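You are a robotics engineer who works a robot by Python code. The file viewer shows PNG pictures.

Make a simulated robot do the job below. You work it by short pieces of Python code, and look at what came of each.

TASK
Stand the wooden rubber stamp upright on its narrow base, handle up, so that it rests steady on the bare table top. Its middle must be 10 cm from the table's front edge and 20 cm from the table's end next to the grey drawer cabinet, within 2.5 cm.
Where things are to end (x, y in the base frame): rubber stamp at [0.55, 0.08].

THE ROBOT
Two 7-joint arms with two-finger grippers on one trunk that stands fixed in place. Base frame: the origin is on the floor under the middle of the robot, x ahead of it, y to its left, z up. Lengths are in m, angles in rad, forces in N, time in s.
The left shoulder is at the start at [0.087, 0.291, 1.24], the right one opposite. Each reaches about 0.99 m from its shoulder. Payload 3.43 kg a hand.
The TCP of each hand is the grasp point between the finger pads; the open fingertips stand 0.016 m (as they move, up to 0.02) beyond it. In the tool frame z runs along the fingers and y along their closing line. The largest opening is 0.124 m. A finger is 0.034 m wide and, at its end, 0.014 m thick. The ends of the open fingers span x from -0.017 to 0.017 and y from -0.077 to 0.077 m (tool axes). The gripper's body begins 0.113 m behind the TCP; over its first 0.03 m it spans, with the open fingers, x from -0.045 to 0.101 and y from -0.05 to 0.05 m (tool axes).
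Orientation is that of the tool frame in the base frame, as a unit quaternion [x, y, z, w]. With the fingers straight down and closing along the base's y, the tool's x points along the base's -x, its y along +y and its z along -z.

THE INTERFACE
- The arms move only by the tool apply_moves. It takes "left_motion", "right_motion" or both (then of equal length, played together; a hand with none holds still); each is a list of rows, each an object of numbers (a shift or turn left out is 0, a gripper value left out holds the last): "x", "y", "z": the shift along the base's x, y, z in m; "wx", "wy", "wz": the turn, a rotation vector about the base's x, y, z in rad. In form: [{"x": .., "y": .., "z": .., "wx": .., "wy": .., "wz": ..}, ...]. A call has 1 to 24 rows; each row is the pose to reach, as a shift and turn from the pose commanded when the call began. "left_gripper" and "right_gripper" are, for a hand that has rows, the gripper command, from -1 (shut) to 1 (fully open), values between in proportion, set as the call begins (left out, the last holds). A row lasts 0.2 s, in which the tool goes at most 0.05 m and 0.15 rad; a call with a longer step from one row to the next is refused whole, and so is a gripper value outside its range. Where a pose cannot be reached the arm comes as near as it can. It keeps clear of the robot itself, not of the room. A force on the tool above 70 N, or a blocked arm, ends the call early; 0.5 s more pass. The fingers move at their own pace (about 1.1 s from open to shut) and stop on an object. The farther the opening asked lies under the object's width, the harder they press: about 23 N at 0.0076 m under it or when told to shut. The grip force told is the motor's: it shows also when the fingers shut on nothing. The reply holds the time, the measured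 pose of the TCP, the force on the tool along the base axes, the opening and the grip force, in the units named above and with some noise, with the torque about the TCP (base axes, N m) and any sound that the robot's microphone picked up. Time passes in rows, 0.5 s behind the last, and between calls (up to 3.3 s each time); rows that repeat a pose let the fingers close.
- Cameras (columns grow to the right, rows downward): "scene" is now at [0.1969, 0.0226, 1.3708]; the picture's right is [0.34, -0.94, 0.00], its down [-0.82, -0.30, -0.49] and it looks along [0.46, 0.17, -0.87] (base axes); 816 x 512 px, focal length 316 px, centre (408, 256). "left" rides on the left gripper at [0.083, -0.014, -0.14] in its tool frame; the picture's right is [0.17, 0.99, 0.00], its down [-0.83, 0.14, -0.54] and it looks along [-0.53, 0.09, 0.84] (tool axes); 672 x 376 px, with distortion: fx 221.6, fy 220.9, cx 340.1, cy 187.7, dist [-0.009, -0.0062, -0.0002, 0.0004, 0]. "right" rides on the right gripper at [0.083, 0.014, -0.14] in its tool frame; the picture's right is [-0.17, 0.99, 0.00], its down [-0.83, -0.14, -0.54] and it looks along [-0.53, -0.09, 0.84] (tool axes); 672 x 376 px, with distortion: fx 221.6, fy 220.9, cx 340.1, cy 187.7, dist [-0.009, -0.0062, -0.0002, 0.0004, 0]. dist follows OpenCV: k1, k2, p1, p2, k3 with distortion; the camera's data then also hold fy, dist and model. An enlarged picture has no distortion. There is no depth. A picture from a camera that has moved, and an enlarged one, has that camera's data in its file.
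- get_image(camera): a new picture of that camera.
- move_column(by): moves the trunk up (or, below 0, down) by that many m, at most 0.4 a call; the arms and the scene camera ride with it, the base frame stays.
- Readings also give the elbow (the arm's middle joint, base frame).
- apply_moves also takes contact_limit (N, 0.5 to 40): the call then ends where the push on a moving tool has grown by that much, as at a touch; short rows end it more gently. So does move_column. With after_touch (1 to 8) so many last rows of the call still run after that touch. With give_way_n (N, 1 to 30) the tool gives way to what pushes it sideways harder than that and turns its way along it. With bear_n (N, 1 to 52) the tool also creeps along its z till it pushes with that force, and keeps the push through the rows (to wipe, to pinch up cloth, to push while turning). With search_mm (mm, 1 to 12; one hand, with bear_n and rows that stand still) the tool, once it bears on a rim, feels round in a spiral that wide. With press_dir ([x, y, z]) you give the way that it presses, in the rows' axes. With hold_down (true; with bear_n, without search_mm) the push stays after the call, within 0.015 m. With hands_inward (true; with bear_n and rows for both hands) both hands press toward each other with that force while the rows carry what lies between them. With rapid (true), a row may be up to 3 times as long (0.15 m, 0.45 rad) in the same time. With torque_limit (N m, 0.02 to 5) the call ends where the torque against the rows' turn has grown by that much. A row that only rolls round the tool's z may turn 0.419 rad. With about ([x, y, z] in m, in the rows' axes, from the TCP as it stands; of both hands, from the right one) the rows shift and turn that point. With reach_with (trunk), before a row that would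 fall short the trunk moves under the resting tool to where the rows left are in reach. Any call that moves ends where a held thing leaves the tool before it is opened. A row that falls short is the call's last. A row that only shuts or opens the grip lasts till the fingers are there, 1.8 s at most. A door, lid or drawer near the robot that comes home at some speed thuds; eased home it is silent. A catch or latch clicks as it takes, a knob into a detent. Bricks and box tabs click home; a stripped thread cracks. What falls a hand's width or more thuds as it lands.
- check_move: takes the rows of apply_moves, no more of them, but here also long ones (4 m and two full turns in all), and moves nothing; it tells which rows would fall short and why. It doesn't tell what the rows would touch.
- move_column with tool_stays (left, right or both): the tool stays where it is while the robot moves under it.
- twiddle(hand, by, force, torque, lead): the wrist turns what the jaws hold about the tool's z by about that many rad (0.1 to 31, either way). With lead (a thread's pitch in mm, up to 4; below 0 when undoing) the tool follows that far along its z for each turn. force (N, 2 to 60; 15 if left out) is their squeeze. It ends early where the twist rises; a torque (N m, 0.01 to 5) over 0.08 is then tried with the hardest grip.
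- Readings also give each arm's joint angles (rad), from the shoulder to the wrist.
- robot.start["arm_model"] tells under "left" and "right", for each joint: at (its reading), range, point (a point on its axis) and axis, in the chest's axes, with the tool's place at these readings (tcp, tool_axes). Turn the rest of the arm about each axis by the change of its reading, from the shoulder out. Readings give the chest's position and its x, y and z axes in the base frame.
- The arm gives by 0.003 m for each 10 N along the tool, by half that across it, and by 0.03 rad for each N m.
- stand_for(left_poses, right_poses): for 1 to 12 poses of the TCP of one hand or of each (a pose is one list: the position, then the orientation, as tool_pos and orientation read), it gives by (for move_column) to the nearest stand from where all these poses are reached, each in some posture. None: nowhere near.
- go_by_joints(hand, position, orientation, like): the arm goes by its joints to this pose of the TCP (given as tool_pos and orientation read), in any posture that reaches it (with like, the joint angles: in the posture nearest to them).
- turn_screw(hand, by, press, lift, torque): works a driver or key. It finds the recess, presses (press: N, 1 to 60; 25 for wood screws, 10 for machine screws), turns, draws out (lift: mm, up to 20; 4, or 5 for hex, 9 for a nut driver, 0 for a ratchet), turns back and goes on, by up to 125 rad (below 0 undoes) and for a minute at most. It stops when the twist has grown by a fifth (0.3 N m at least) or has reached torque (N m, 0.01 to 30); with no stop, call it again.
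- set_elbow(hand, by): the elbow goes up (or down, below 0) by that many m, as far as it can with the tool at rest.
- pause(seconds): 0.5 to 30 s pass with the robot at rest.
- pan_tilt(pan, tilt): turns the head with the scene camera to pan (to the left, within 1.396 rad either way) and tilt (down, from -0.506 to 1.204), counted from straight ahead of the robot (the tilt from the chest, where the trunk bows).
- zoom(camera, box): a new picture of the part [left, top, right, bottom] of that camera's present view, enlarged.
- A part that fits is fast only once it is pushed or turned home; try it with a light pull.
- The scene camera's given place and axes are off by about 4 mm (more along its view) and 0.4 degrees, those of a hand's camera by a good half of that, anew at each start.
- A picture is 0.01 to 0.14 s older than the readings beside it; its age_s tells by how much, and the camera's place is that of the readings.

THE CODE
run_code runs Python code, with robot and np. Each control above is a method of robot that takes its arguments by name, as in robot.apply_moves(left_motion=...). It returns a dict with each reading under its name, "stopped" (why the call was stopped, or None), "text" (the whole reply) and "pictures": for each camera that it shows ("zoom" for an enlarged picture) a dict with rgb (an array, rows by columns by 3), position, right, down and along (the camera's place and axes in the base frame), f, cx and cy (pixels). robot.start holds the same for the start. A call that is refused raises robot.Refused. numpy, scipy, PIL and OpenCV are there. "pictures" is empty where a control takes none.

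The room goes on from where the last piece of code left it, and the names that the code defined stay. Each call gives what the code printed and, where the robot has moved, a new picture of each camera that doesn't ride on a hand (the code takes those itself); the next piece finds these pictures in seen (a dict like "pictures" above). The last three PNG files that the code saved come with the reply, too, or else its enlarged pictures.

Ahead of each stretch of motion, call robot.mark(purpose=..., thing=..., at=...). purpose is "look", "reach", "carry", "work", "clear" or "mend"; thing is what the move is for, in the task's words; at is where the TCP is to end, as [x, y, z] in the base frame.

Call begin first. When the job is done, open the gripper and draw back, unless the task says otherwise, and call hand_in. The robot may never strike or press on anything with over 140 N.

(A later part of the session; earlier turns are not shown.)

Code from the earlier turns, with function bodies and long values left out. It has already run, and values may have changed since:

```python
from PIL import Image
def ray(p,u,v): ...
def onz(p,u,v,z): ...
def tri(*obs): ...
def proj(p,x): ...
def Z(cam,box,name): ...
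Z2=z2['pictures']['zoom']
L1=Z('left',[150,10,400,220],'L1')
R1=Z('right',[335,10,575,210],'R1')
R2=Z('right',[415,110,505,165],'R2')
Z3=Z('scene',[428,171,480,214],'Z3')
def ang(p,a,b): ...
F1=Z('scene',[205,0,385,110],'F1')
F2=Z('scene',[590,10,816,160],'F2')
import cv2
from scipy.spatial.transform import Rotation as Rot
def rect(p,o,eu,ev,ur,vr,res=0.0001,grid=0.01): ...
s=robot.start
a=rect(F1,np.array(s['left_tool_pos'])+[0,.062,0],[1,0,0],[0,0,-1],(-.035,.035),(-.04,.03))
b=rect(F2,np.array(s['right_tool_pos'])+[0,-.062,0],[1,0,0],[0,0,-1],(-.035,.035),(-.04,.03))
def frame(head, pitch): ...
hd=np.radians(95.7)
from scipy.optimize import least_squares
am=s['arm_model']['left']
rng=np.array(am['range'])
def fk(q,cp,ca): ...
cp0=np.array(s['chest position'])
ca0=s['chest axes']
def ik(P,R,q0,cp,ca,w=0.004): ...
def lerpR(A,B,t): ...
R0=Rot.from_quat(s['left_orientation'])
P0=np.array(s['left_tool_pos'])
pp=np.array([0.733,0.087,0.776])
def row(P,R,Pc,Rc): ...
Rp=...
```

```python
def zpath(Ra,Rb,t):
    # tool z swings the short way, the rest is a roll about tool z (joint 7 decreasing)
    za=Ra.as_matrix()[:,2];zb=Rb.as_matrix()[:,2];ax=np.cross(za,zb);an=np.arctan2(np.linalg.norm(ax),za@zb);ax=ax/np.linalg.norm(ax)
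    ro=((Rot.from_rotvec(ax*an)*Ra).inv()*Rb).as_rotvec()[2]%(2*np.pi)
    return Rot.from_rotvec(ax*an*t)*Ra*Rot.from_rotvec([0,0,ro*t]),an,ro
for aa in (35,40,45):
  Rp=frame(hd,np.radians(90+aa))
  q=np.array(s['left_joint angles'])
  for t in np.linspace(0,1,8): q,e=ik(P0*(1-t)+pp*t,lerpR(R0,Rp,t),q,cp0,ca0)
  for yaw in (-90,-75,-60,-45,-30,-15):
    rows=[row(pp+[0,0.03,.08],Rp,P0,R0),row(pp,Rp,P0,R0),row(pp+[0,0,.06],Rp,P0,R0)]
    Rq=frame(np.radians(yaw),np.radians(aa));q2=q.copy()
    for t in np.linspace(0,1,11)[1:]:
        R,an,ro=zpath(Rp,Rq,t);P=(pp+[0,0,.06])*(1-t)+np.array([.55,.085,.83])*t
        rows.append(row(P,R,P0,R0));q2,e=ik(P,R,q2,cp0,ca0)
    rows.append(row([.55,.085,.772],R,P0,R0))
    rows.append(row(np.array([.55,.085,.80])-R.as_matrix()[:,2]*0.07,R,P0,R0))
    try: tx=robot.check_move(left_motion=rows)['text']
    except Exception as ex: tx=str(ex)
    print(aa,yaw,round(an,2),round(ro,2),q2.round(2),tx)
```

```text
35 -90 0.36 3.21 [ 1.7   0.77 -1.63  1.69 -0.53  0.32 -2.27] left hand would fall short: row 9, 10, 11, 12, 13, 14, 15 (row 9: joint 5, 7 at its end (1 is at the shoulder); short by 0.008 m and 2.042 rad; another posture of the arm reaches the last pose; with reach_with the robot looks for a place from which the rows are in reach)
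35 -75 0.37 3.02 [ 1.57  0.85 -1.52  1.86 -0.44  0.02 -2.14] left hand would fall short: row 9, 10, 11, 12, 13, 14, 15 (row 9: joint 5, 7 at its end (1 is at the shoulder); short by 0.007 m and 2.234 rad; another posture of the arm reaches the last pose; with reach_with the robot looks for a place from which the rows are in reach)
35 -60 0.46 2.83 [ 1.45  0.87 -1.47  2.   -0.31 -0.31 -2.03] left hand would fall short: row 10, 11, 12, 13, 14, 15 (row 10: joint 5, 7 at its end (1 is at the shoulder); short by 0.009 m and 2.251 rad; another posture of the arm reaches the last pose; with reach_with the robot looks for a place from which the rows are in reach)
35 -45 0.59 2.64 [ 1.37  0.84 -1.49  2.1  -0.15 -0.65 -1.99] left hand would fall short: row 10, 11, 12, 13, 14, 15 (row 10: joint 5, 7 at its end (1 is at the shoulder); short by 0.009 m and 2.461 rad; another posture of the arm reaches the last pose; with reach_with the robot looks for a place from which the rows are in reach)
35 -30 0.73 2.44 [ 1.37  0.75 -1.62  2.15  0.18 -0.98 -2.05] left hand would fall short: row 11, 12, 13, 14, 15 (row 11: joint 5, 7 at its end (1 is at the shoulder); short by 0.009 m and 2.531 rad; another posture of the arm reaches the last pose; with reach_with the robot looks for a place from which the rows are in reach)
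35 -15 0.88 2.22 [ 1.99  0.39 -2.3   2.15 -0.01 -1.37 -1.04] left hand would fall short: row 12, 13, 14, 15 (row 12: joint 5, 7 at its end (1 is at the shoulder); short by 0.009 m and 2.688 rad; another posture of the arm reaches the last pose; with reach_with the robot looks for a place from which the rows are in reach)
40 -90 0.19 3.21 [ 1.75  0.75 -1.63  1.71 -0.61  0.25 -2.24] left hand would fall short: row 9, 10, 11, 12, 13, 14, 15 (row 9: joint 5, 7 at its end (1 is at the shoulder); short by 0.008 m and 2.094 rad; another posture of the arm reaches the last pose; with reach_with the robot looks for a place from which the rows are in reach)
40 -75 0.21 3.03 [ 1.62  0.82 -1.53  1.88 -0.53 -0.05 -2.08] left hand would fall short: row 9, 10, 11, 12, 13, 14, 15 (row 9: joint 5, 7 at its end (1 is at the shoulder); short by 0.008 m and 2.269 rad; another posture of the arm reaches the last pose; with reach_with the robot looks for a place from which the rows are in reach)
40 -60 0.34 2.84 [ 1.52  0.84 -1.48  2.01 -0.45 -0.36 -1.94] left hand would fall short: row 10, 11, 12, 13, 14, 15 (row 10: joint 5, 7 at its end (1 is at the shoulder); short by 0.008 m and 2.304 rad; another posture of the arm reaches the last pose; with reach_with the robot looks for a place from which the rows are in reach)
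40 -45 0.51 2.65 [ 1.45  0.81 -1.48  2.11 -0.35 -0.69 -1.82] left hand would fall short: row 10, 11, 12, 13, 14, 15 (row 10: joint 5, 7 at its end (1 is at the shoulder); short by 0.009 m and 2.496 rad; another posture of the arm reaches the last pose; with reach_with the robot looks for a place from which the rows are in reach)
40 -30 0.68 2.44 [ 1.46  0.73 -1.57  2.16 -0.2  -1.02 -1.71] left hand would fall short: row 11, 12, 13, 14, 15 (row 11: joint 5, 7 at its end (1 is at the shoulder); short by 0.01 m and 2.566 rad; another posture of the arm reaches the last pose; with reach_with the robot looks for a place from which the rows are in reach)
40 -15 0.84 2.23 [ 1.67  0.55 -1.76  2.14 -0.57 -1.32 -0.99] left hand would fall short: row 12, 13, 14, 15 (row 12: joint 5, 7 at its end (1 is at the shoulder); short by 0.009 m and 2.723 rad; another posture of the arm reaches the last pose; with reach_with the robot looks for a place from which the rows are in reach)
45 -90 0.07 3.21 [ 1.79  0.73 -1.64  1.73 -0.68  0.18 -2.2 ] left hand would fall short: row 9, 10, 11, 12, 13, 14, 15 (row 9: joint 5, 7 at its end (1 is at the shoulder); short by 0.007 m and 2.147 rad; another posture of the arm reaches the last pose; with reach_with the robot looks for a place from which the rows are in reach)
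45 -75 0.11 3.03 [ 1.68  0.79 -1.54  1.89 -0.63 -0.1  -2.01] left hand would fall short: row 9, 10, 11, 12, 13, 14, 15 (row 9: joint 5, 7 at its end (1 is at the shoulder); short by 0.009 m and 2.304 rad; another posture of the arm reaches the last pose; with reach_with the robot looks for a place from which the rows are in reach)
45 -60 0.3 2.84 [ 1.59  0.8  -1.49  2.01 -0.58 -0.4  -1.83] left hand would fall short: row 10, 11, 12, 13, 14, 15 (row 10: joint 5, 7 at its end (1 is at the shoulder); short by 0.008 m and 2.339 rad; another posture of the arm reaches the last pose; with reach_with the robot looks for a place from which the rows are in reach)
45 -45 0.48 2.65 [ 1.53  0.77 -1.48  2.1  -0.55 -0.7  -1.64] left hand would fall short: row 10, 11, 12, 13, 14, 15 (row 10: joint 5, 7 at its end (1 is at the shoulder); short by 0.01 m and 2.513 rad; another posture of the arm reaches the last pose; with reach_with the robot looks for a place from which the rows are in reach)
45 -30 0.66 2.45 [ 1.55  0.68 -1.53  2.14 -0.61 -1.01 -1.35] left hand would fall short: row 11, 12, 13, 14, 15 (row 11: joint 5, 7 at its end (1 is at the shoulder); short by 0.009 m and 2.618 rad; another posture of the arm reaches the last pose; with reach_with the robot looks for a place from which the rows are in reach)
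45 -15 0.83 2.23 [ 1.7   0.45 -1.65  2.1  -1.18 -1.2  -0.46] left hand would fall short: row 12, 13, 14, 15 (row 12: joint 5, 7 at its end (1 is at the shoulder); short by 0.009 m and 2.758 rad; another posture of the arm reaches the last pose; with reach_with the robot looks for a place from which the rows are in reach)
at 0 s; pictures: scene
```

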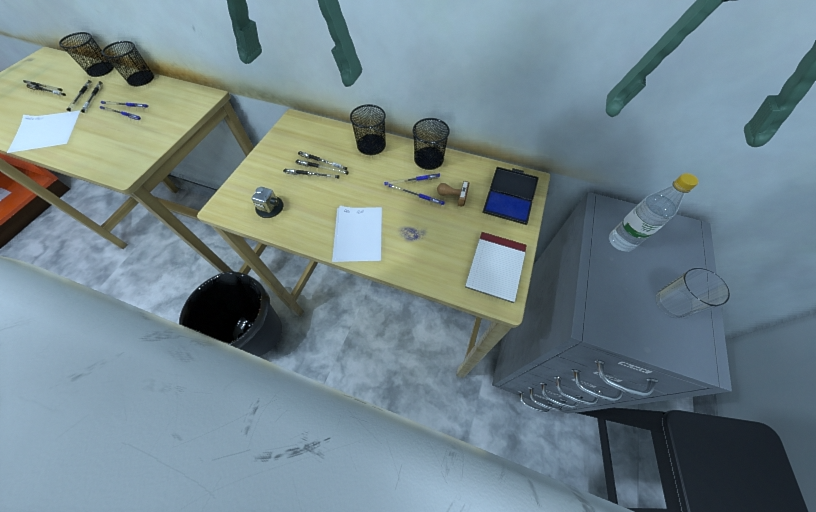

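```python
def unwrap(rows):
    prev=np.zeros(3)
    for r_ in rows:
        w=np.array([r_['wx'],r_['wy'],r_['wz']]);n=np.linalg.norm(w)
        if n>1e-6:
            w2=w-2*np.pi*w/n
            if np.linalg.norm(w2-prev)<np.linalg.norm(w-prev): w=w2
        r_['wx'],r_['wy'],r_['wz']=map(float,w);prev=w
    return rows
for aa in (35,40):
  Rp=frame(hd,np.radians(90+aa))
  for yaw in (-90,-75,-60,-45,-30):
    rows=[row(pp+[0,0.03,.08],Rp,P0,R0),row(pp,Rp,P0,R0),row(pp+[0,0,.06],Rp,P0,R0)]
    Rq=frame(np.radians(yaw),np.radians(aa))
    for t in np.linspace(0,1,11)[1:]:
        R,an,ro=zpath(Rp,Rq,t);P=(pp+[0,0,.06])*(1-t)+np.array([.55,.085,.83])*t
        rows.append(row(P,R,P0,R0))
    rows.append(row([.545,.09,.772],R,P0,R0))
    rows.append(row(np.array([.545,.09,.82])-R.as_matrix()[:,2]*0.09,R,P0,R0))
    try: tx=robot.check_move(left_motion=unwrap(rows))['text']
    except Exception as ex: tx=str(ex)
    print(aa,yaw,tx)
```

```text
35 -90 every row is in reach
35 -75 every row is in reach
35 -60 every row is in reach
35 -45 every row is in reach
35 -30 every row is in reach
40 -90 every row is in reach
40 -75 every row is in reach
40 -60 every row is in reach
40 -45 every row is in reach
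40 -30 every row is in reach
at 0 s; pictures: scene
```

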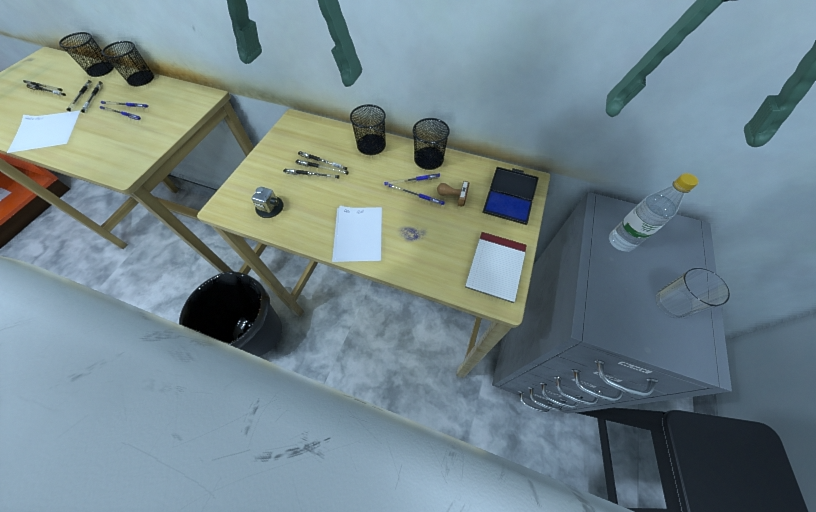

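```python
A=np.radians(37)
Pc=P0.copy();Rc=R0
def ease(n):
    t=np.arange(1,n+1)/n;return 0.5*t+0.5*(3*t**2-2*t**3)
def go(poses,grip=None,check=True,**kw):
    global Pc,Rc,last
    rows=unwrap([row(P,R,Pc,Rc) for P,R in poses])
    if check:
        tx=robot.check_move(left_motion=rows)['text']
        assert 'every row' in tx,tx
    if grip is not None: kw['left_gripper']=grip
    last=robot.apply_moves(left_motion=rows,**kw)
    if last['stopped']: Pc=np.array(last['left_tool_pos']);Rc=Rot.from_quat(last['left_orientation'])
    else: Pc,Rc=np.array(poses[-1][0],float),poses[-1][1]
    print('stopped',last['stopped'],{k:v for k,v in last.items() if k.startswith('left') or k=='chest position'})
    print('err',(np.array(last['left_tool_pos'])-Pc).round(4),(Rot.from_quat(last['left_orientation'])*Rc.inv()).as_rotvec().round(4))
    return last
Rp=frame(hd,np.pi/2+A);pre=np.array([0.730,0.112,0.845])
robot.mark(purpose='reach',thing='rubber stamp',at=pre.tolist())
go([(P0+(pre-P0)*np.array([1-(1-t)**1.3,1-(1-t)**1.2,t**1.2]),lerpR(R0,Rp,t)) for t in ease(16)],grip=0.4)
H0=robot.get_image(camera='left')['pictures']['left'];Image.fromarray(H0['rgb']).save('H0.png')
c=proj(H0,[0.732,0.098,0.763]);print(c)
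H1=Z('left',[int(c[0]-80),int(c[1]-45),int(c[0]+80),int(c[1]+45)],'H1')
```

```text
stopped None {'left_tool_pos': [0.73, 0.1114, 0.8458], 'left_orientation': [0.638, 0.703, -0.211, 0.234], 'left_force': [-0.1, -1.2, 0.7], 'left_wrist_torque': [-0.01, -0.02, 0.0], 'left_gripper_width': 0.0869, 'left_finger_force': 0.1, 'left_joint angles': [2.121, 0.361, -2.143, 1.086, -0.459, 0.609, 1.152], 'left_elbow': [0.4547, 0.4015, 1.2252], "left joints allow a turn about the tool's z of": [4.538, -2.618], 'chest position': [0.0707, 0.0005, 1.2507]}
err [ 0.     -0.0006  0.0008] [ 0.005  -0.0014 -0.002 ]
[348.16091881 105.74027567]
H1 {'position': array([0.701, 0.259, 0.907]), 'right': array([ 0.9684,  0.2289, -0.0991]), 'down': array([ 0.1723, -0.3267,  0.9292]), 'along': array([ 0.1802, -0.917 , -0.3559]), 'f': 920.3, 'cx': 303.1, 'cy': 534.7, 'age_s': 0.124} (378, 672, 3)
at 4 s; pictures: scene, H0.png, H1.png
```

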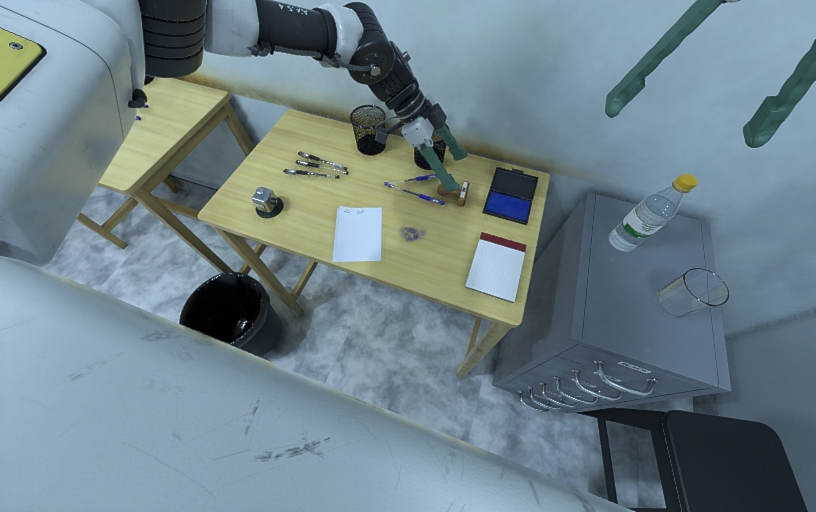

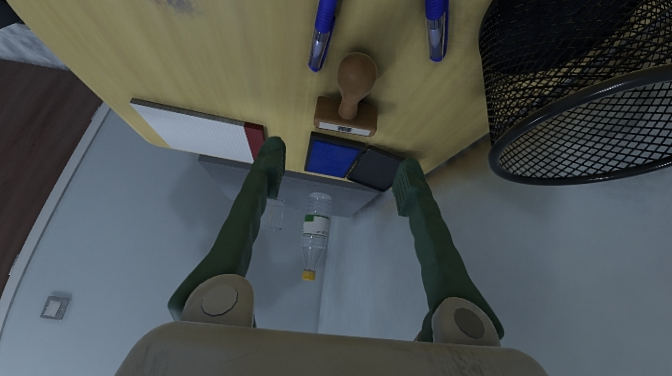

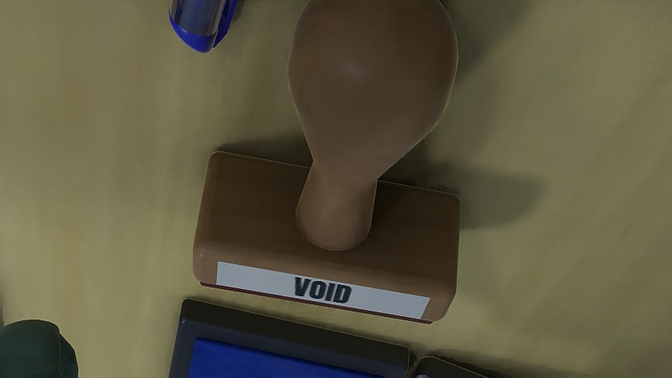

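```python
print({k:v for k,v in seen['scene'].items() if k!='rgb'})
print('label near handle-side',tri((Z3,485,307),(H1,218,261)), tri((H1,218,261),(R2,206,177)))
print('label far handle-side',tri((Z3,527,128),(H1,430,297)))
print('label near base-side',tri((Z3,529,315),(H1,216,284)))
print('label far base-side',tri((Z3,570,136),(H1,421,319)))
print('block bottom near',tri((Z3,451,414),(H1,213,152)))
for z in (0.774,0.776,0.778): print(z,[onz(H1,*a,z).round(4) for a in [(218,261),(430,297),(216,284),(421,319)]])
for z in (0.746,0.748,0.75): print(z,[onz(H1,*a,z).round(4) for a in [(217,151),(456,194)]])
S2=Z('scene',[395,110,495,215],'S2')
R3=Z('right',[400,85,560,205],'R3')
H2=Z('left',[240,40,450,225],'H2')
```

```text
{'position': array([0.1968, 0.0226, 1.372 ]), 'right': array([ 3.391e-01, -9.407e-01, -1.000e-04]), 'down': array([-0.8192, -0.2953, -0.4916]), 'along': array([ 0.4624,  0.1668, -0.8708]), 'f': 316.0, 'cx': 408.0, 'cy': 256.0, 'age_s': 0.128}
label near handle-side (array([0.7112, 0.0741, 0.772 ]), [0.0023, 0.0023]) (array([0.7114, 0.0798, 0.7752]), [0.0021, 0.0021])
label far handle-side (array([0.7628, 0.0781, 0.7708]), [0.0017, 0.0017])
label near base-side (array([0.7121, 0.0651, 0.7721]), [0.0023, 0.0023])
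label far base-side (array([0.7638, 0.069 , 0.7709]), [0.0015, 0.0015])
block bottom near (array([0.7059, 0.076 , 0.7427]), [0.0026, 0.0026])
0.774 [array([0.7094, 0.0795, 0.774 ]), array([0.7597, 0.0842, 0.774 ]), array([0.7102, 0.0705, 0.774 ]), array([0.7609, 0.075 , 0.774 ])]
0.776 [array([0.7093, 0.0822, 0.776 ]), array([0.7589, 0.0868, 0.776 ]), array([0.7101, 0.0734, 0.776 ]), array([0.76  , 0.0778, 0.776 ])]
0.778 [array([0.7092, 0.0849, 0.778 ]), array([0.758 , 0.0895, 0.778 ]), array([0.71  , 0.0762, 0.778 ]), array([0.7591, 0.0806, 0.778 ])]
0.746 [array([0.7049, 0.083 , 0.746 ]), array([0.7633, 0.0886, 0.746 ])]
0.748 [array([0.7048, 0.0852, 0.748 ]), array([0.7625, 0.0908, 0.748 ])]
0.75 [array([0.7048, 0.0874, 0.75  ]), array([0.7618, 0.0929, 0.75  ])]
S2 {'position': array([0.1968, 0.0226, 1.372 ]), 'right': array([ 3.391e-01, -9.407e-01, -1.000e-04]), 'down': array([-0.8192, -0.2953, -0.4916]), 'along': array([ 0.4624,  0.1668, -0.8708]), 'f': 1540.7, 'cx': 227.6, 'cy': 711.9, 'age_s': 0.128} (512, 816, 3)
R3 {'position': array([ 0.4922, -0.1329,  1.3   ]), 'right': array([ 0.1661,  0.9861, -0.0018]), 'down': array([ 0.8312, -0.139 ,  0.5383]), 'along': array([ 0.5306, -0.0909, -0.8427]), 'f': 682.1, 'cx': -101.5, 'cy': 323.3, 'age_s': 0.12} (378, 672, 3)
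H2 {'position': array([0.701, 0.259, 0.907]), 'right': array([ 0.9684,  0.2289, -0.0991]), 'down': array([ 0.1723, -0.3267,  0.9292]), 'along': array([ 0.1802, -0.917 , -0.3559]), 'f': 447.3, 'cx': 326.1, 'cy': 301.7, 'age_s': 0.124} (378, 672, 3)
at 4 s; pictures: S2.png, R3.png, H2.png
```

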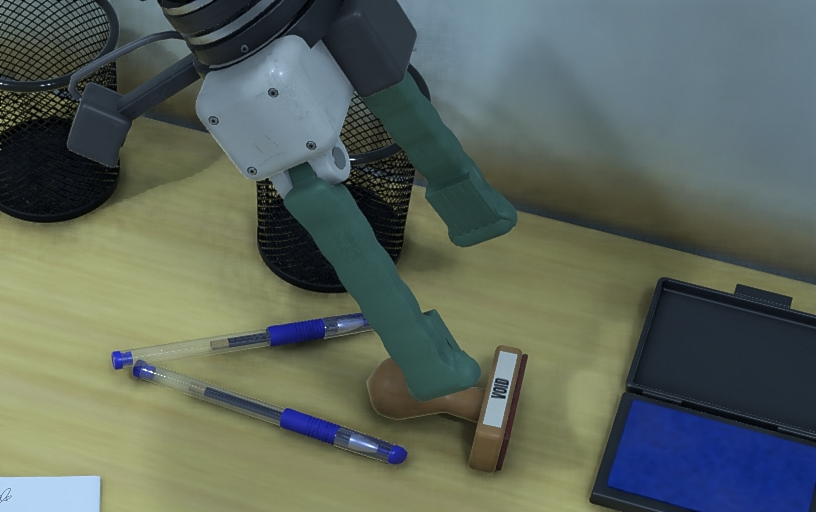

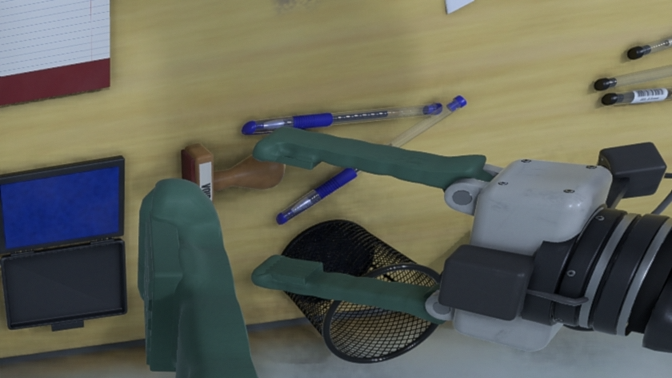

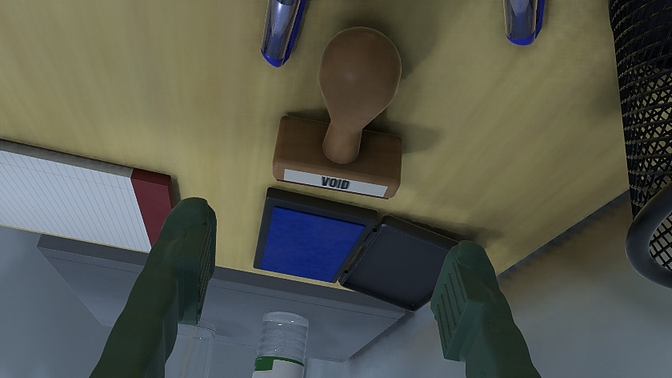

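```python
def ZZ(cam,box): return robot.zoom(camera=cam,box=box)['pictures']['zoom']
def br(q,g=2.2): return np.clip(q['rgb']*g,0,255).astype('u1')
Ha=ZZ('left',[235,130,305,210]);Hb=ZZ('left',[375,150,445,230])
Image.fromarray(np.vstack([br(Ha),br(Hb)])).save('Hab.png')
S3=ZZ('scene',[432,132,478,210]);Image.fromarray(br(S3,1.4)).save('S3.png')
R4=ZZ('right',[425,115,495,185]);Image.fromarray(br(R4,1.5)).save('R4.png')
st1=dict(last)
```

```text
at 4 s; pictures: Hab.png, S3.png, R4.png
```

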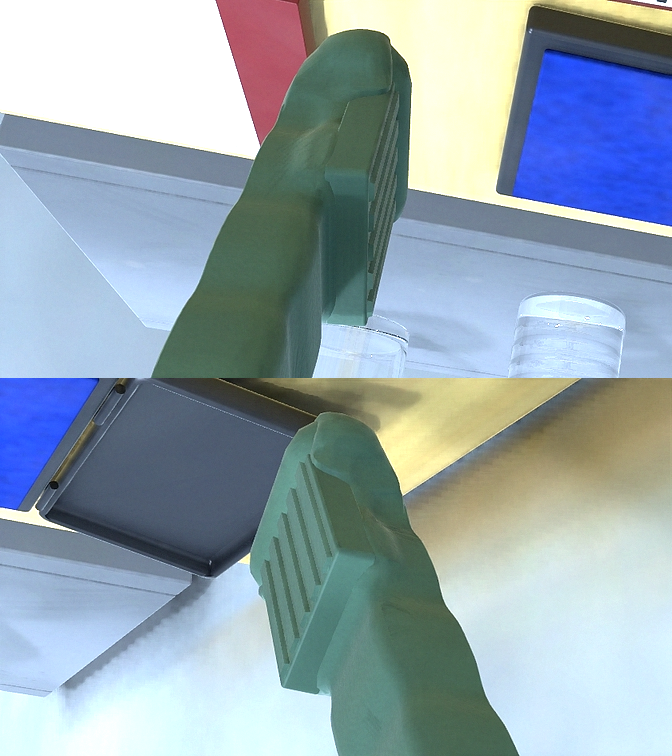

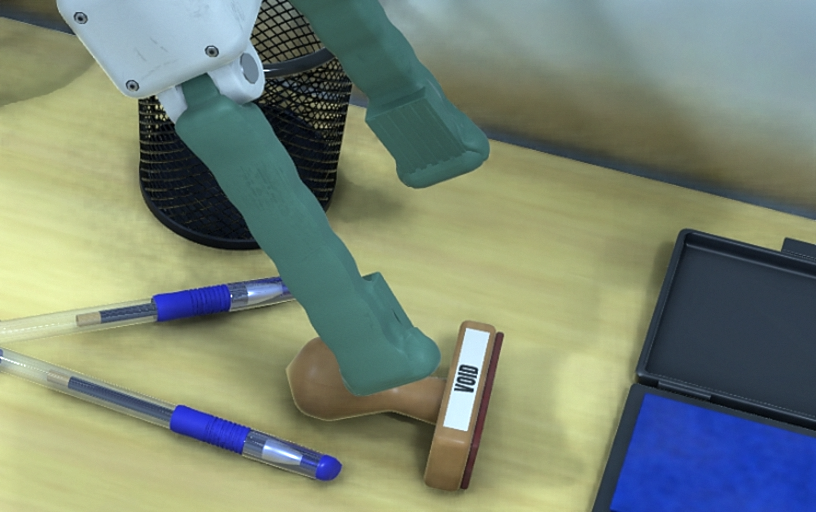

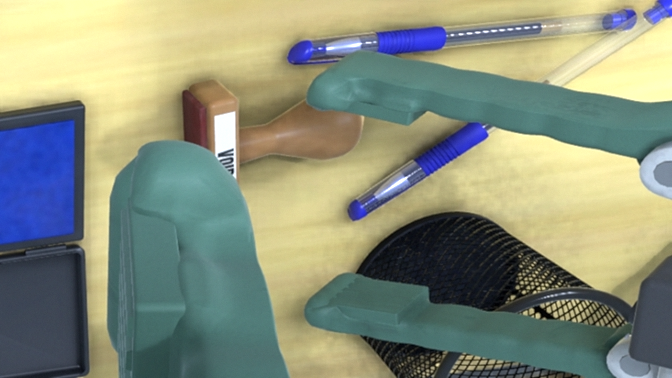

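```python
def corr(p,e):
    B=np.c_[p['right'],p['down'],p['along']];q=dict(p);q['position']=p['position']+B@e[:3]
    B2=B@Rot.from_rotvec(e[3:]).as_matrix();q['right'],q['down'],q['along']=B2.T;return q
W={'paperNR':[('s',Z2,191,318),('l',L1,395,112),('r',R1,422,26)],
'paperFR':[('s',Z2,193,189),('l',L1,424,225),('r',R1,443,154)],
'padNR':[('s',Z2,517,417),('l',L1,141,67),('r',R1,151,82)],
'padNL':[('s',Z2,397,381),('l',L1,232,83),('r',R1,243,64)],
'padFL':[('s',Z2,437,249),('l',L1,247,204),('r',R1,244,197),('l',H2,168,181)],
'lab_nh':[('s',Z3,485,307),('l',H1,218,261),('r',R2,206,177),('s',S3,443,426),('r',R4,234,111)],
'lab_nb':[('s',Z3,529,315),('l',H1,216,284),('r',R2,181,182),('s',S3,467,431),('r',R4,214,115)],
'lab_fh':[('s',Z3,527,128),('l',H1,430,297),('s',S3,466,328)],
'lab_fb':[('s',Z3,570,136),('l',H1,421,319),('s',S3,490,333)],
'blueNL':[('s',Z2,447,191),('l',Ha,546,50),('r',R4,74,117)],
}
def T(st,h): return np.array(st[h+'_tool_pos']),Rot.from_quat(st[h+'_orientation'])
Tl1=T(st1,'left');Tl0=T(s,'left');Tr0=T(s,'right')
FO=[(0,Tl1,1,-1,'l',Ha,367,170),(0,Tl1,-1,-1,'l',Ha,366,324),(0,Tl1,-1,-1,'s',S3,379,272),(0,Tl1,-1,-1,'r',R4,410,114),(0,Tl1,1,-1,'r',R4,408,125),
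(0,Tl1,1,1,'l',Hb,339,171),(0,Tl1,-1,1,'l',Hb,283,309),(0,Tl1,1,1,'s',S3,366,121),(0,Tl1,-1,1,'s',S3,423,96),(0,Tl1,1,1,'r',R4,429,288),(0,Tl1,-1,1,'r',R4,398,314),
(1,Tl0,1,1,'s',F1,173,143),(1,Tl0,-1,1,'s',F1,230,100),(1,Tl0,1,-1,'s',F1,572,229),(1,Tr0,1,-1,'s',F2,668,345),(1,Tr0,-1,-1,'s',F2,652,293),(1,Tr0,1,1,'s',F2,235,259)]
names=list(W)
def res(x):
    E={'s':x[0:6],'l':x[6:12],'r':x[12:18]};pc=x[18:24].reshape(2,3);X=x[24:].reshape(-1,3);o=[]
    o+=list(E['s']/[.004,.004,.006,.007,.007,.007]);sg=np.array([.0023,.0023,.0035,.004,.004,.004]);o+=list(E['l']/sg)+list(E['r']/sg)
    def add(c,q,u,v,P):
        d=np.linalg.norm(P-q['position']);sig=np.hypot(1.0,0.0005*q['f']/d)
        o.extend((proj(corr(q,E[c]),P)-[u,v])/sig)
    for n,P in zip(names,X):
        for c,q,u,v in W[n]: add(c,q,u,v,P)
    for k,(tp,tr),sx,sy,c,q,u,v in FO: add(c,q,u,v,tp+tr.apply(pc[k]*[sx,sy,1]))
    o.append((X[names.index('lab_nh'),2]-X[names.index('lab_fh'),2])/0.0003)
    o.append((X[0,2]-X[1,2])/0.0005)
    return np.array(o)
x0=np.r_[np.zeros(18),.012,.04,-.012,.012,.057,-.012,np.concatenate([tri(*[(q,u,v) for c,q,u,v in W[n]])[0] for n in names])]
o=least_squares(res,x0,x_scale=0.001,loss='soft_l1');x=o.x;sd=np.sqrt(np.diag(np.linalg.inv(o.jac.T@o.jac)))
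np.set_printoptions(suppress=True,linewidth=160)
E={'s':x[0:6],'l':x[6:12],'r':x[12:18]};print({k:v.round(4) for k,v in E.items()},x[18:24].round(4))
XW=dict(zip(names,x[24:].reshape(-1,3)))
for n,d in zip(names,sd[24:].reshape(-1,3)): print(n,XW[n].round(4),d.round(4))
print(o.fun.round(1))
```

```text
{'s': array([-0.0052,  0.    , -0.0012,  0.0033, -0.002 , -0.0021]), 'l': array([-0.0011,  0.0031,  0.0015, -0.0038,  0.0004, -0.0025]), 'r': array([ 0.0003, -0.0006, -0.0028,  0.0019,  0.0013, -0.0011])} [ 0.012   0.0424 -0.0197  0.0121  0.0558 -0.021 ]
paperNR [0.495  0.2016 0.7503] [0.0011 0.001  0.0021]
paperFR [0.6343 0.257  0.7503] [0.0014 0.0012 0.0021]
padNR [ 0.4977 -0.097   0.7568] [0.0011 0.0011 0.0025]
padNL [0.4966 0.0069 0.7555] [0.0011 0.0009 0.0026]
padFL [0.6442 0.0073 0.7548] [0.0007 0.001  0.0013]
lab_nh [0.7091 0.0801 0.7797] [0.0004 0.0006 0.001 ]
lab_nb [0.7097 0.0712 0.7798] [0.0005 0.0006 0.001 ]
lab_fh [0.7584 0.0847 0.7797] [0.0006 0.0007 0.001 ]
lab_fb [0.7594 0.0756 0.7796] [0.0006 0.0007 0.0011]
blueNL [0.7096 0.0138 0.76  ] [0.0007 0.0008 0.0011]
[ -1.3   0.   -0.2   0.5  -0.3  -0.3  -0.5   1.4   0.4  -0.9   0.1  -0.6   0.1  -0.3  -0.8   0.5   0.3  -0.3  -0.    0.3  -0.5   0.2   0.4   0.1  -0.2   0.2
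   0.    0.3  -0.2  -0.1  -0.1   0.2  -0.1  -0.1   0.2   0.2   0.5  -0.3   0.5   0.2  -0.2  -0.8  -0.5  -0.2   0.4  -0.   -0.8  -0.7   0.2   0.4   0.2  -0.5
  -0.   -0.3   0.2  -0.4   0.5   0.1   0.    0.1  -0.1  -0.1  -0.4  -0.3   0.    0.    0.3   0.1   0.1   0.4  -0.2  -0.1  -0.1  -0.1   0.3   0.1  -0.   -0.1
  -0.2  -0.3   0.2  -0.2  -0.5   1.6  -0.4  -0.    0.1   2.4   0.3   1.   -0.2  -0.3  -0.1   0.3  -0.9   6.2  23.1 -18.3   0.1   0.8   0.4  -0.4  -0.7  -0.6
   0.4   0.8  -0.4  -0.5  -0.1  -0.1   0.5   0.8  -0.8  -0.6   0.   -0.7   0.2  -0.4  -0.3  -0.   -0.2   1.4  -0.   -0.1]
at 4 s; pictures: none, as the robot has not moved
```

```python
FO=[f for f in FO if not (f[4]=='r' and f[3]==-1)]
o=least_squares(res,x,x_scale=0.001,loss='soft_l1');x=o.x
E={'s':x[0:6],'l':x[6:12],'r':x[12:18]};print({k:v.round(4) for k,v in E.items()},x[18:24].round(4),abs(o.fun).max())
XW=dict(zip(names,x[24:].reshape(-1,3)));print({k:v.round(4) for k,v in XW.items()})
Z3c=corr(Z3,E['s']);H1c=corr(H1,E['l']);H2c=corr(H2,E['l']);R2c=corr(R2,E['r']);Z2c=corr(Z2,E['s'])
print('knob',tri((Z3c,279,219),(H2c,360,69),(R2c,324,194)))
print('neck foot',tri((Z3c,497,262),(H1c,333,213)))
print('block bottom near',tri((Z3c,451,414),(H1c,213,152)))
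zl=XW['lab_nh'][2]
print('top',[onz(Z3c,*a,zl-.001).round(4) for a in [(471,330),(535,340),(519,113),(582,121)]])
print('rubber top edge',[onz(Z3c,*a,zl-.002).round(4) for a in [(596,139),(549,343)]],tri((Z3c,549,343),(R2c,161,174)),tri((Z3c,529,421),(R2c,139,152)))
print('H ends',[onz(H1c,*a,zl-.003).round(4) for a in [(193,243),(457,284)]])
print('table',[onz(Z2c,*a,.75).round(3) for a in [(0,303),(480,459),(536,460),(601,106)]])
print('cup rim',[onz(corr(H0,E['l']),*a,.85).round(3) for a in [(490,155),(495,172),(520,183),(500,138)]])
# finger tip in tool frame
S3c=corr(S3,E['s']);tp,tr=Tl1;M=tr.as_matrix()
im=rect(S3c,tp+M[:,1]*0.046,M[:,0],M[:,2],(-.03,.03),(-.03,.03));Image.fromarray(np.clip(im*1.6,0,255).astype('u1')).save('pads.png')
print(tr.inv().apply(tri((S3c,407,170),(corr(Hb,E['l']),303,85))[0]-tp))
```

```text
{'s': array([-0.0052, -0.    , -0.0013,  0.0033, -0.002 , -0.0021]), 'l': array([-0.0011,  0.0032,  0.0011, -0.0042,  0.0006, -0.0023]), 'r': array([ 0.0004, -0.0007, -0.0027,  0.0014,  0.0014, -0.0011])} [ 0.0122  0.0425 -0.0199  0.0121  0.0558 -0.0212] 2.3523571235598055
{'paperNR': array([0.4952, 0.2017, 0.7501]), 'paperFR': array([0.6345, 0.2571, 0.7501]), 'padNR': array([ 0.4978, -0.0971,  0.7568]), 'padNL': array([0.4967, 0.0069, 0.7555]), 'padFL': array([0.6442, 0.0073, 0.7549]), 'lab_nh': array([0.7091, 0.0801, 0.7798]), 'lab_nb': array([0.7098, 0.0712, 0.7799]), 'lab_fh': array([0.7585, 0.0847, 0.7798]), 'lab_fb': array([0.7595, 0.0756, 0.7797]), 'blueNL': array([0.7096, 0.0138, 0.7601])}
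knob (array([0.7296, 0.1295, 0.7644]), [0.0011, 0.0009, 0.0005])
neck foot (array([0.7346, 0.0829, 0.7627]), [0.0013, 0.0013])
block bottom near (array([0.7036, 0.0816, 0.7512]), [0.0002, 0.0002])
top [array([0.7029, 0.0813, 0.7788]), array([0.7048, 0.0684, 0.7788]), array([0.7628, 0.0874, 0.7788]), array([0.7652, 0.0744, 0.7788])]
rubber top edge [array([0.7623, 0.0704, 0.7778]), array([0.7058, 0.0656, 0.7778])] (array([0.7073, 0.0656, 0.776 ]), [0.0002, 0.0002]) (array([0.7073, 0.066 , 0.7511]), [0.0001, 0.0001])
H ends [array([0.7029, 0.0801, 0.7768]), array([0.7638, 0.0876, 0.7768])]
table [array([0.449, 0.375, 0.75 ]), array([ 0.454, -0.076,  0.75 ]), array([ 0.469, -0.12 ,  0.75 ]), array([ 0.892, -0.118,  0.75 ])]
cup rim [array([0.787, 0.18 , 0.85 ]), array([0.804, 0.167, 0.85 ]), array([0.827, 0.161, 0.85 ]), array([0.78 , 0.193, 0.85 ])]
[0.01093692 0.04477325 0.0080424 ]
at 4 s; pictures: pads.png
```

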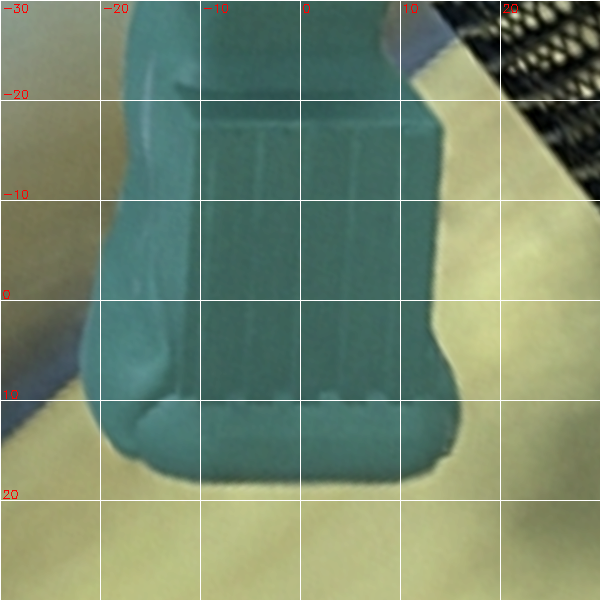

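```python
G=np.array([0.7324,0.0933,0.7765])
robot.mark(purpose='reach',thing='rubber stamp',at=G.tolist())
Pa=Pc.copy()
go([(Pa+(G-Pa)*t,Rp) for t in (0.15,0.4,0.65,0.84,0.95,1.0)])
H3=ZZ('left',[230,110,450,260]);Image.fromarray(br(H3,1.6)).save('H3.png')
S4=ZZ('scene',[405,135,490,215]);Image.fromarray(br(S4,1.2)).save('S4.png')
R5=ZZ('right',[425,115,495,185]);Image.fromarray(br(R5,1.4)).save('R5.png')
```

```text
stopped None {'left_tool_pos': [0.7366, 0.0937, 0.796], 'left_orientation': [0.639, 0.699, -0.191, 0.259], 'left_force': [-5.8, 4.7, 35.4], 'left_wrist_torque': [0.43, -1.7, 0.26], 'left_gripper_width': 0.0869, 'left_finger_force': 0.1, 'left_joint angles': [2.009, 0.312, -2.121, 0.998, -0.398, 0.536, 1.101], 'left_elbow': [0.4568, 0.3834, 1.1883], "left joints allow a turn about the tool's z of": [4.538, -3.142], 'chest position': [0.0644, 0.0006, 1.2515]}
err [0.0042 0.0004 0.0195] [ 0.0001 -0.0643  0.0116]
at 5 s; pictures: scene, H3.png, S4.png, R5.png
```

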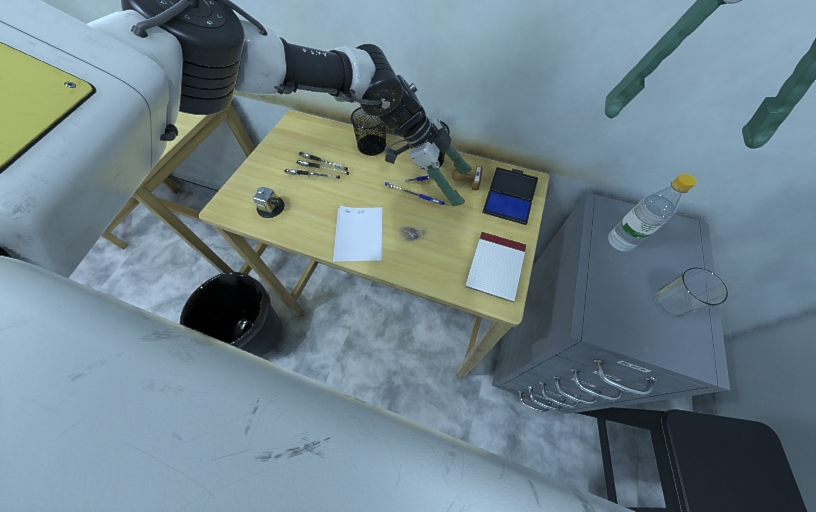

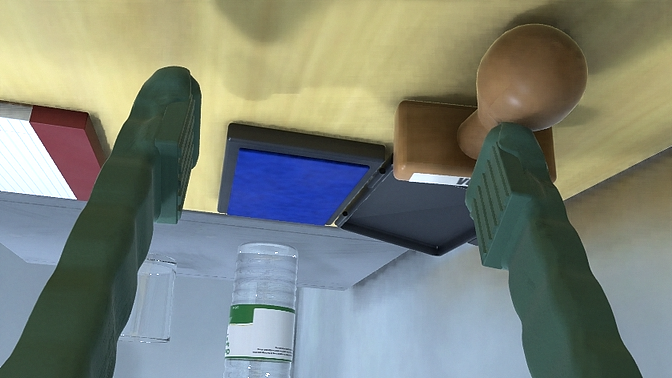

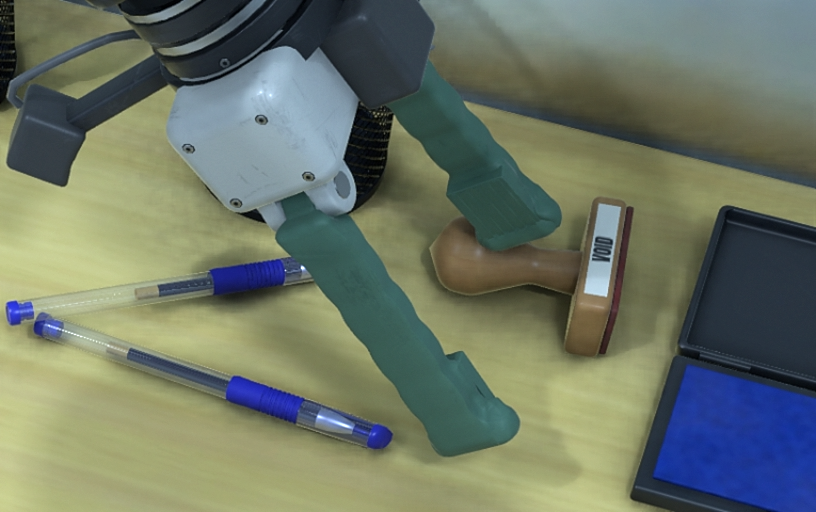

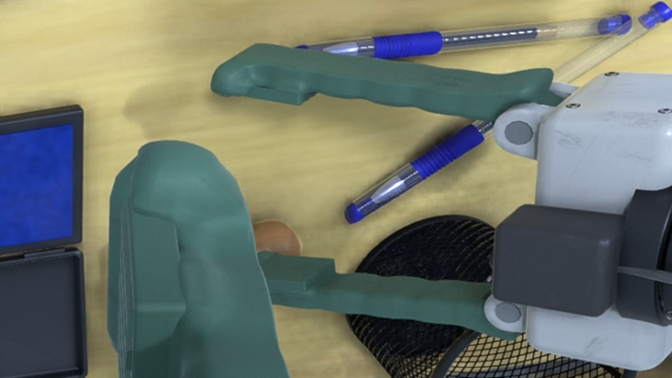

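```python
print(last['text'])
up=np.array([0.7324,0.0933,0.828])
robot.mark(purpose='mend',thing='rubber stamp',at=up.tolist())
Pa=Pc.copy()
go([(Pa+(up-Pa)*t,Rp) for t in (0.25,0.55,0.85,1.0)],check=False)
H4=ZZ('left',[330,60,510,200]);Image.fromarray(br(H4,1.6)).save('H3.png')
S5=ZZ('scene',[440,155,495,200]);Image.fromarray(br(S5,1.2)).save('S4.png')
H5=robot.get_image(camera='left')['pictures']['left'];Image.fromarray(br(H5,1.3)).save('H0.png')
```

```text
time_s: 5.3
left_tool_pos: [0.7366, 0.0937, 0.796]
left_orientation: [0.639, 0.699, -0.191, 0.259]
left_force: [-5.8, 4.7, 35.4]
left_wrist_torque: [0.43, -1.7, 0.26]
left_gripper_width: 0.0869
left_finger_force: 0.1
left_joint angles: [2.009, 0.312, -2.121, 0.998, -0.398, 0.536, 1.101]
left_elbow: [0.4568, 0.3834, 1.1883]
right_tool_pos: [0.5679, -0.1461, 1.1615]
right_orientation: [0.0, 1.0, 0.0, 0.001]
right_force: [-0.1, -0.2, -0.2]
right_wrist_torque: [0.0, -0.04, -0.03]
right_gripper_width: 0.1243
right_finger_force: 0.1
right_joint angles: [2.801, 0.276, -1.92, 1.552, -1.457, 0.661, 2.766]
right_elbow: [0.3849, -0.3689, 1.4737]
left joints allow a turn about the tool's z of: [4.538, -3.142]
trunk travel left (down, up): [-0.396, 0.195]
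chest position: [0.0644, 0.0006, 1.2515]
chest axes: [[0.8591, 0.0, -0.5118], [0.0, 1.0, -0.0001], [0.5118, 0.0001, 0.8591]]
head pan, tilt: [0.346, 1.056]
stopped None {'left_tool_pos': [0.7329, 0.0933, 0.8271], 'left_orientation': [0.636, 0.704, -0.214, 0.235], 'left_force': [0.3, 0.1, -0.3], 'left_wrist_torque': [0.0, -0.01, -0.01], 'left_gripper_width': 0.0869, 'left_finger_force': 0.1, 'left_joint angles': [2.089, 0.316, -2.152, 1.04, -0.426, 0.606, 1.175], 'left_elbow': [0.4607, 0.3817, 1.2107], "left joints allow a turn about the tool's z of": [4.538, -2.793], 'chest position': [0.0691, 0.0004, 1.2497]}
err [ 0.0005  0.     -0.0009] [-0.001   0.0023  0.0011]
at 6 s; pictures: scene, H3.png, S4.png, H0.png
```

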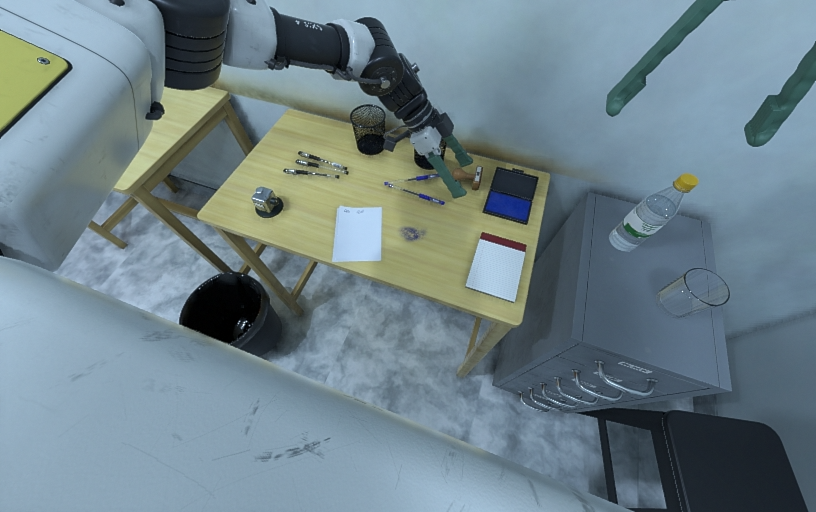

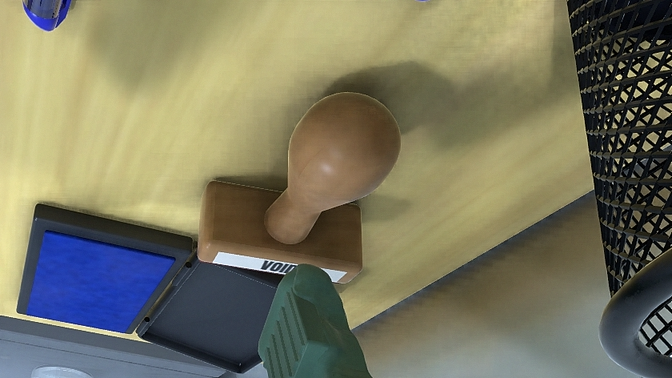

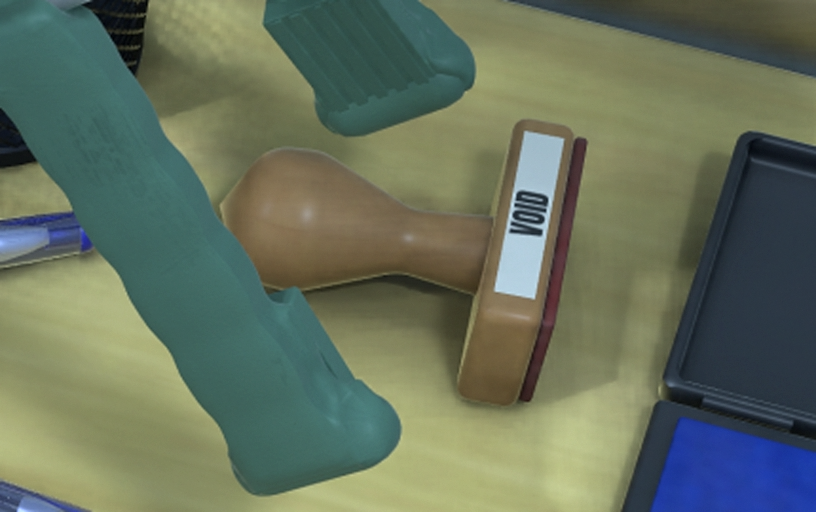

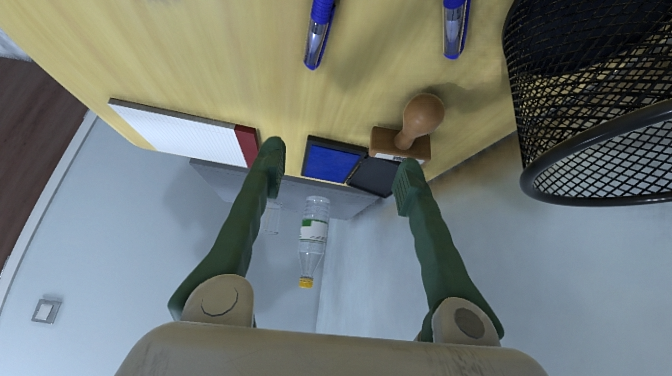

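```python
S5c=corr(S5,E['s']);H4c=corr(H4,E['l'])
print(tri((S5c,495,291),(H4c,219,251)),tri((S5c,524,131),(H4c,348,272)),tri((S5c,535,298),(H4c,213,263)))
lab=[onz(S5c,*a,zl) for a in [(495,291),(535,298),(524,131),(564,138)]];print(np.round(lab,4),np.mean(lab,0))
top=[onz(S5c,*a,zl-.001) for a in [(484,311),(542,321),(517,118),(574,125)]];print(np.round(top,4),np.mean(top,0))
lh=[onz(H4c,*a,zl) for a in [(219,251),(348,272)]];print(np.round(lh,4))
for a,b in ((lab[0],lab[2]),(lab[1],lab[3]),lh): print(np.degrees(np.arctan2(*(b-a)[1::-1])))
print('knob',tri((S5c,293,219),(H4c,345,147)))
# cup rim
H6=ZZ('left',[490,40,672,230]);Image.fromarray(br(H6,1.6)).save('H3.png');print({k:v for k,v in H6.items() if k!='rgb'})
R6=ZZ('right',[430,115,560,215]);Image.fromarray(br(R6,1.4)).save('R5.png')
S6=ZZ('scene',[365,75,500,205]);Image.fromarray(br(S6,1.4)).save('S4.png')
```

```text
(array([0.7705, 0.0595, 0.7806]), [0.0001, 0.0001]) (array([0.8195, 0.065 , 0.7809]), [0.0, 0.0]) (array([0.7716, 0.0508, 0.7808]), [0.0001, 0.0001])
[[0.7714 0.0596 0.7798]
 [0.7724 0.0509 0.7798]
 [0.8205 0.0651 0.7798]
 [0.8215 0.0561 0.7798]] [0.79645579 0.05791264 0.77982608]
[[0.7659 0.0605 0.7788]
 [0.7674 0.0479 0.7788]
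 [0.825  0.0676 0.7788]
 [0.8273 0.055  0.7788]] [0.79637749 0.05773803 0.77882608]
[[0.771  0.0584 0.7798]
 [0.8206 0.0634 0.7798]]
6.428859543440076
6.122056710846783
5.78932920545767
knob (array([0.7903, 0.1088, 0.766 ]), [0.0001, 0.0001])
{'position': array([0.7026, 0.24  , 0.8881]), 'right': array([ 0.9674,  0.2322, -0.1016]), 'down': array([ 0.175 , -0.322 ,  0.9305]), 'along': array([ 0.1833, -0.9178, -0.352 ]), 'f': 400.5, 'cx': -63.0, 'cy': 295.3, 'age_s': 0.127}
at 6 s; pictures: H3.png, R5.png, S4.png
```

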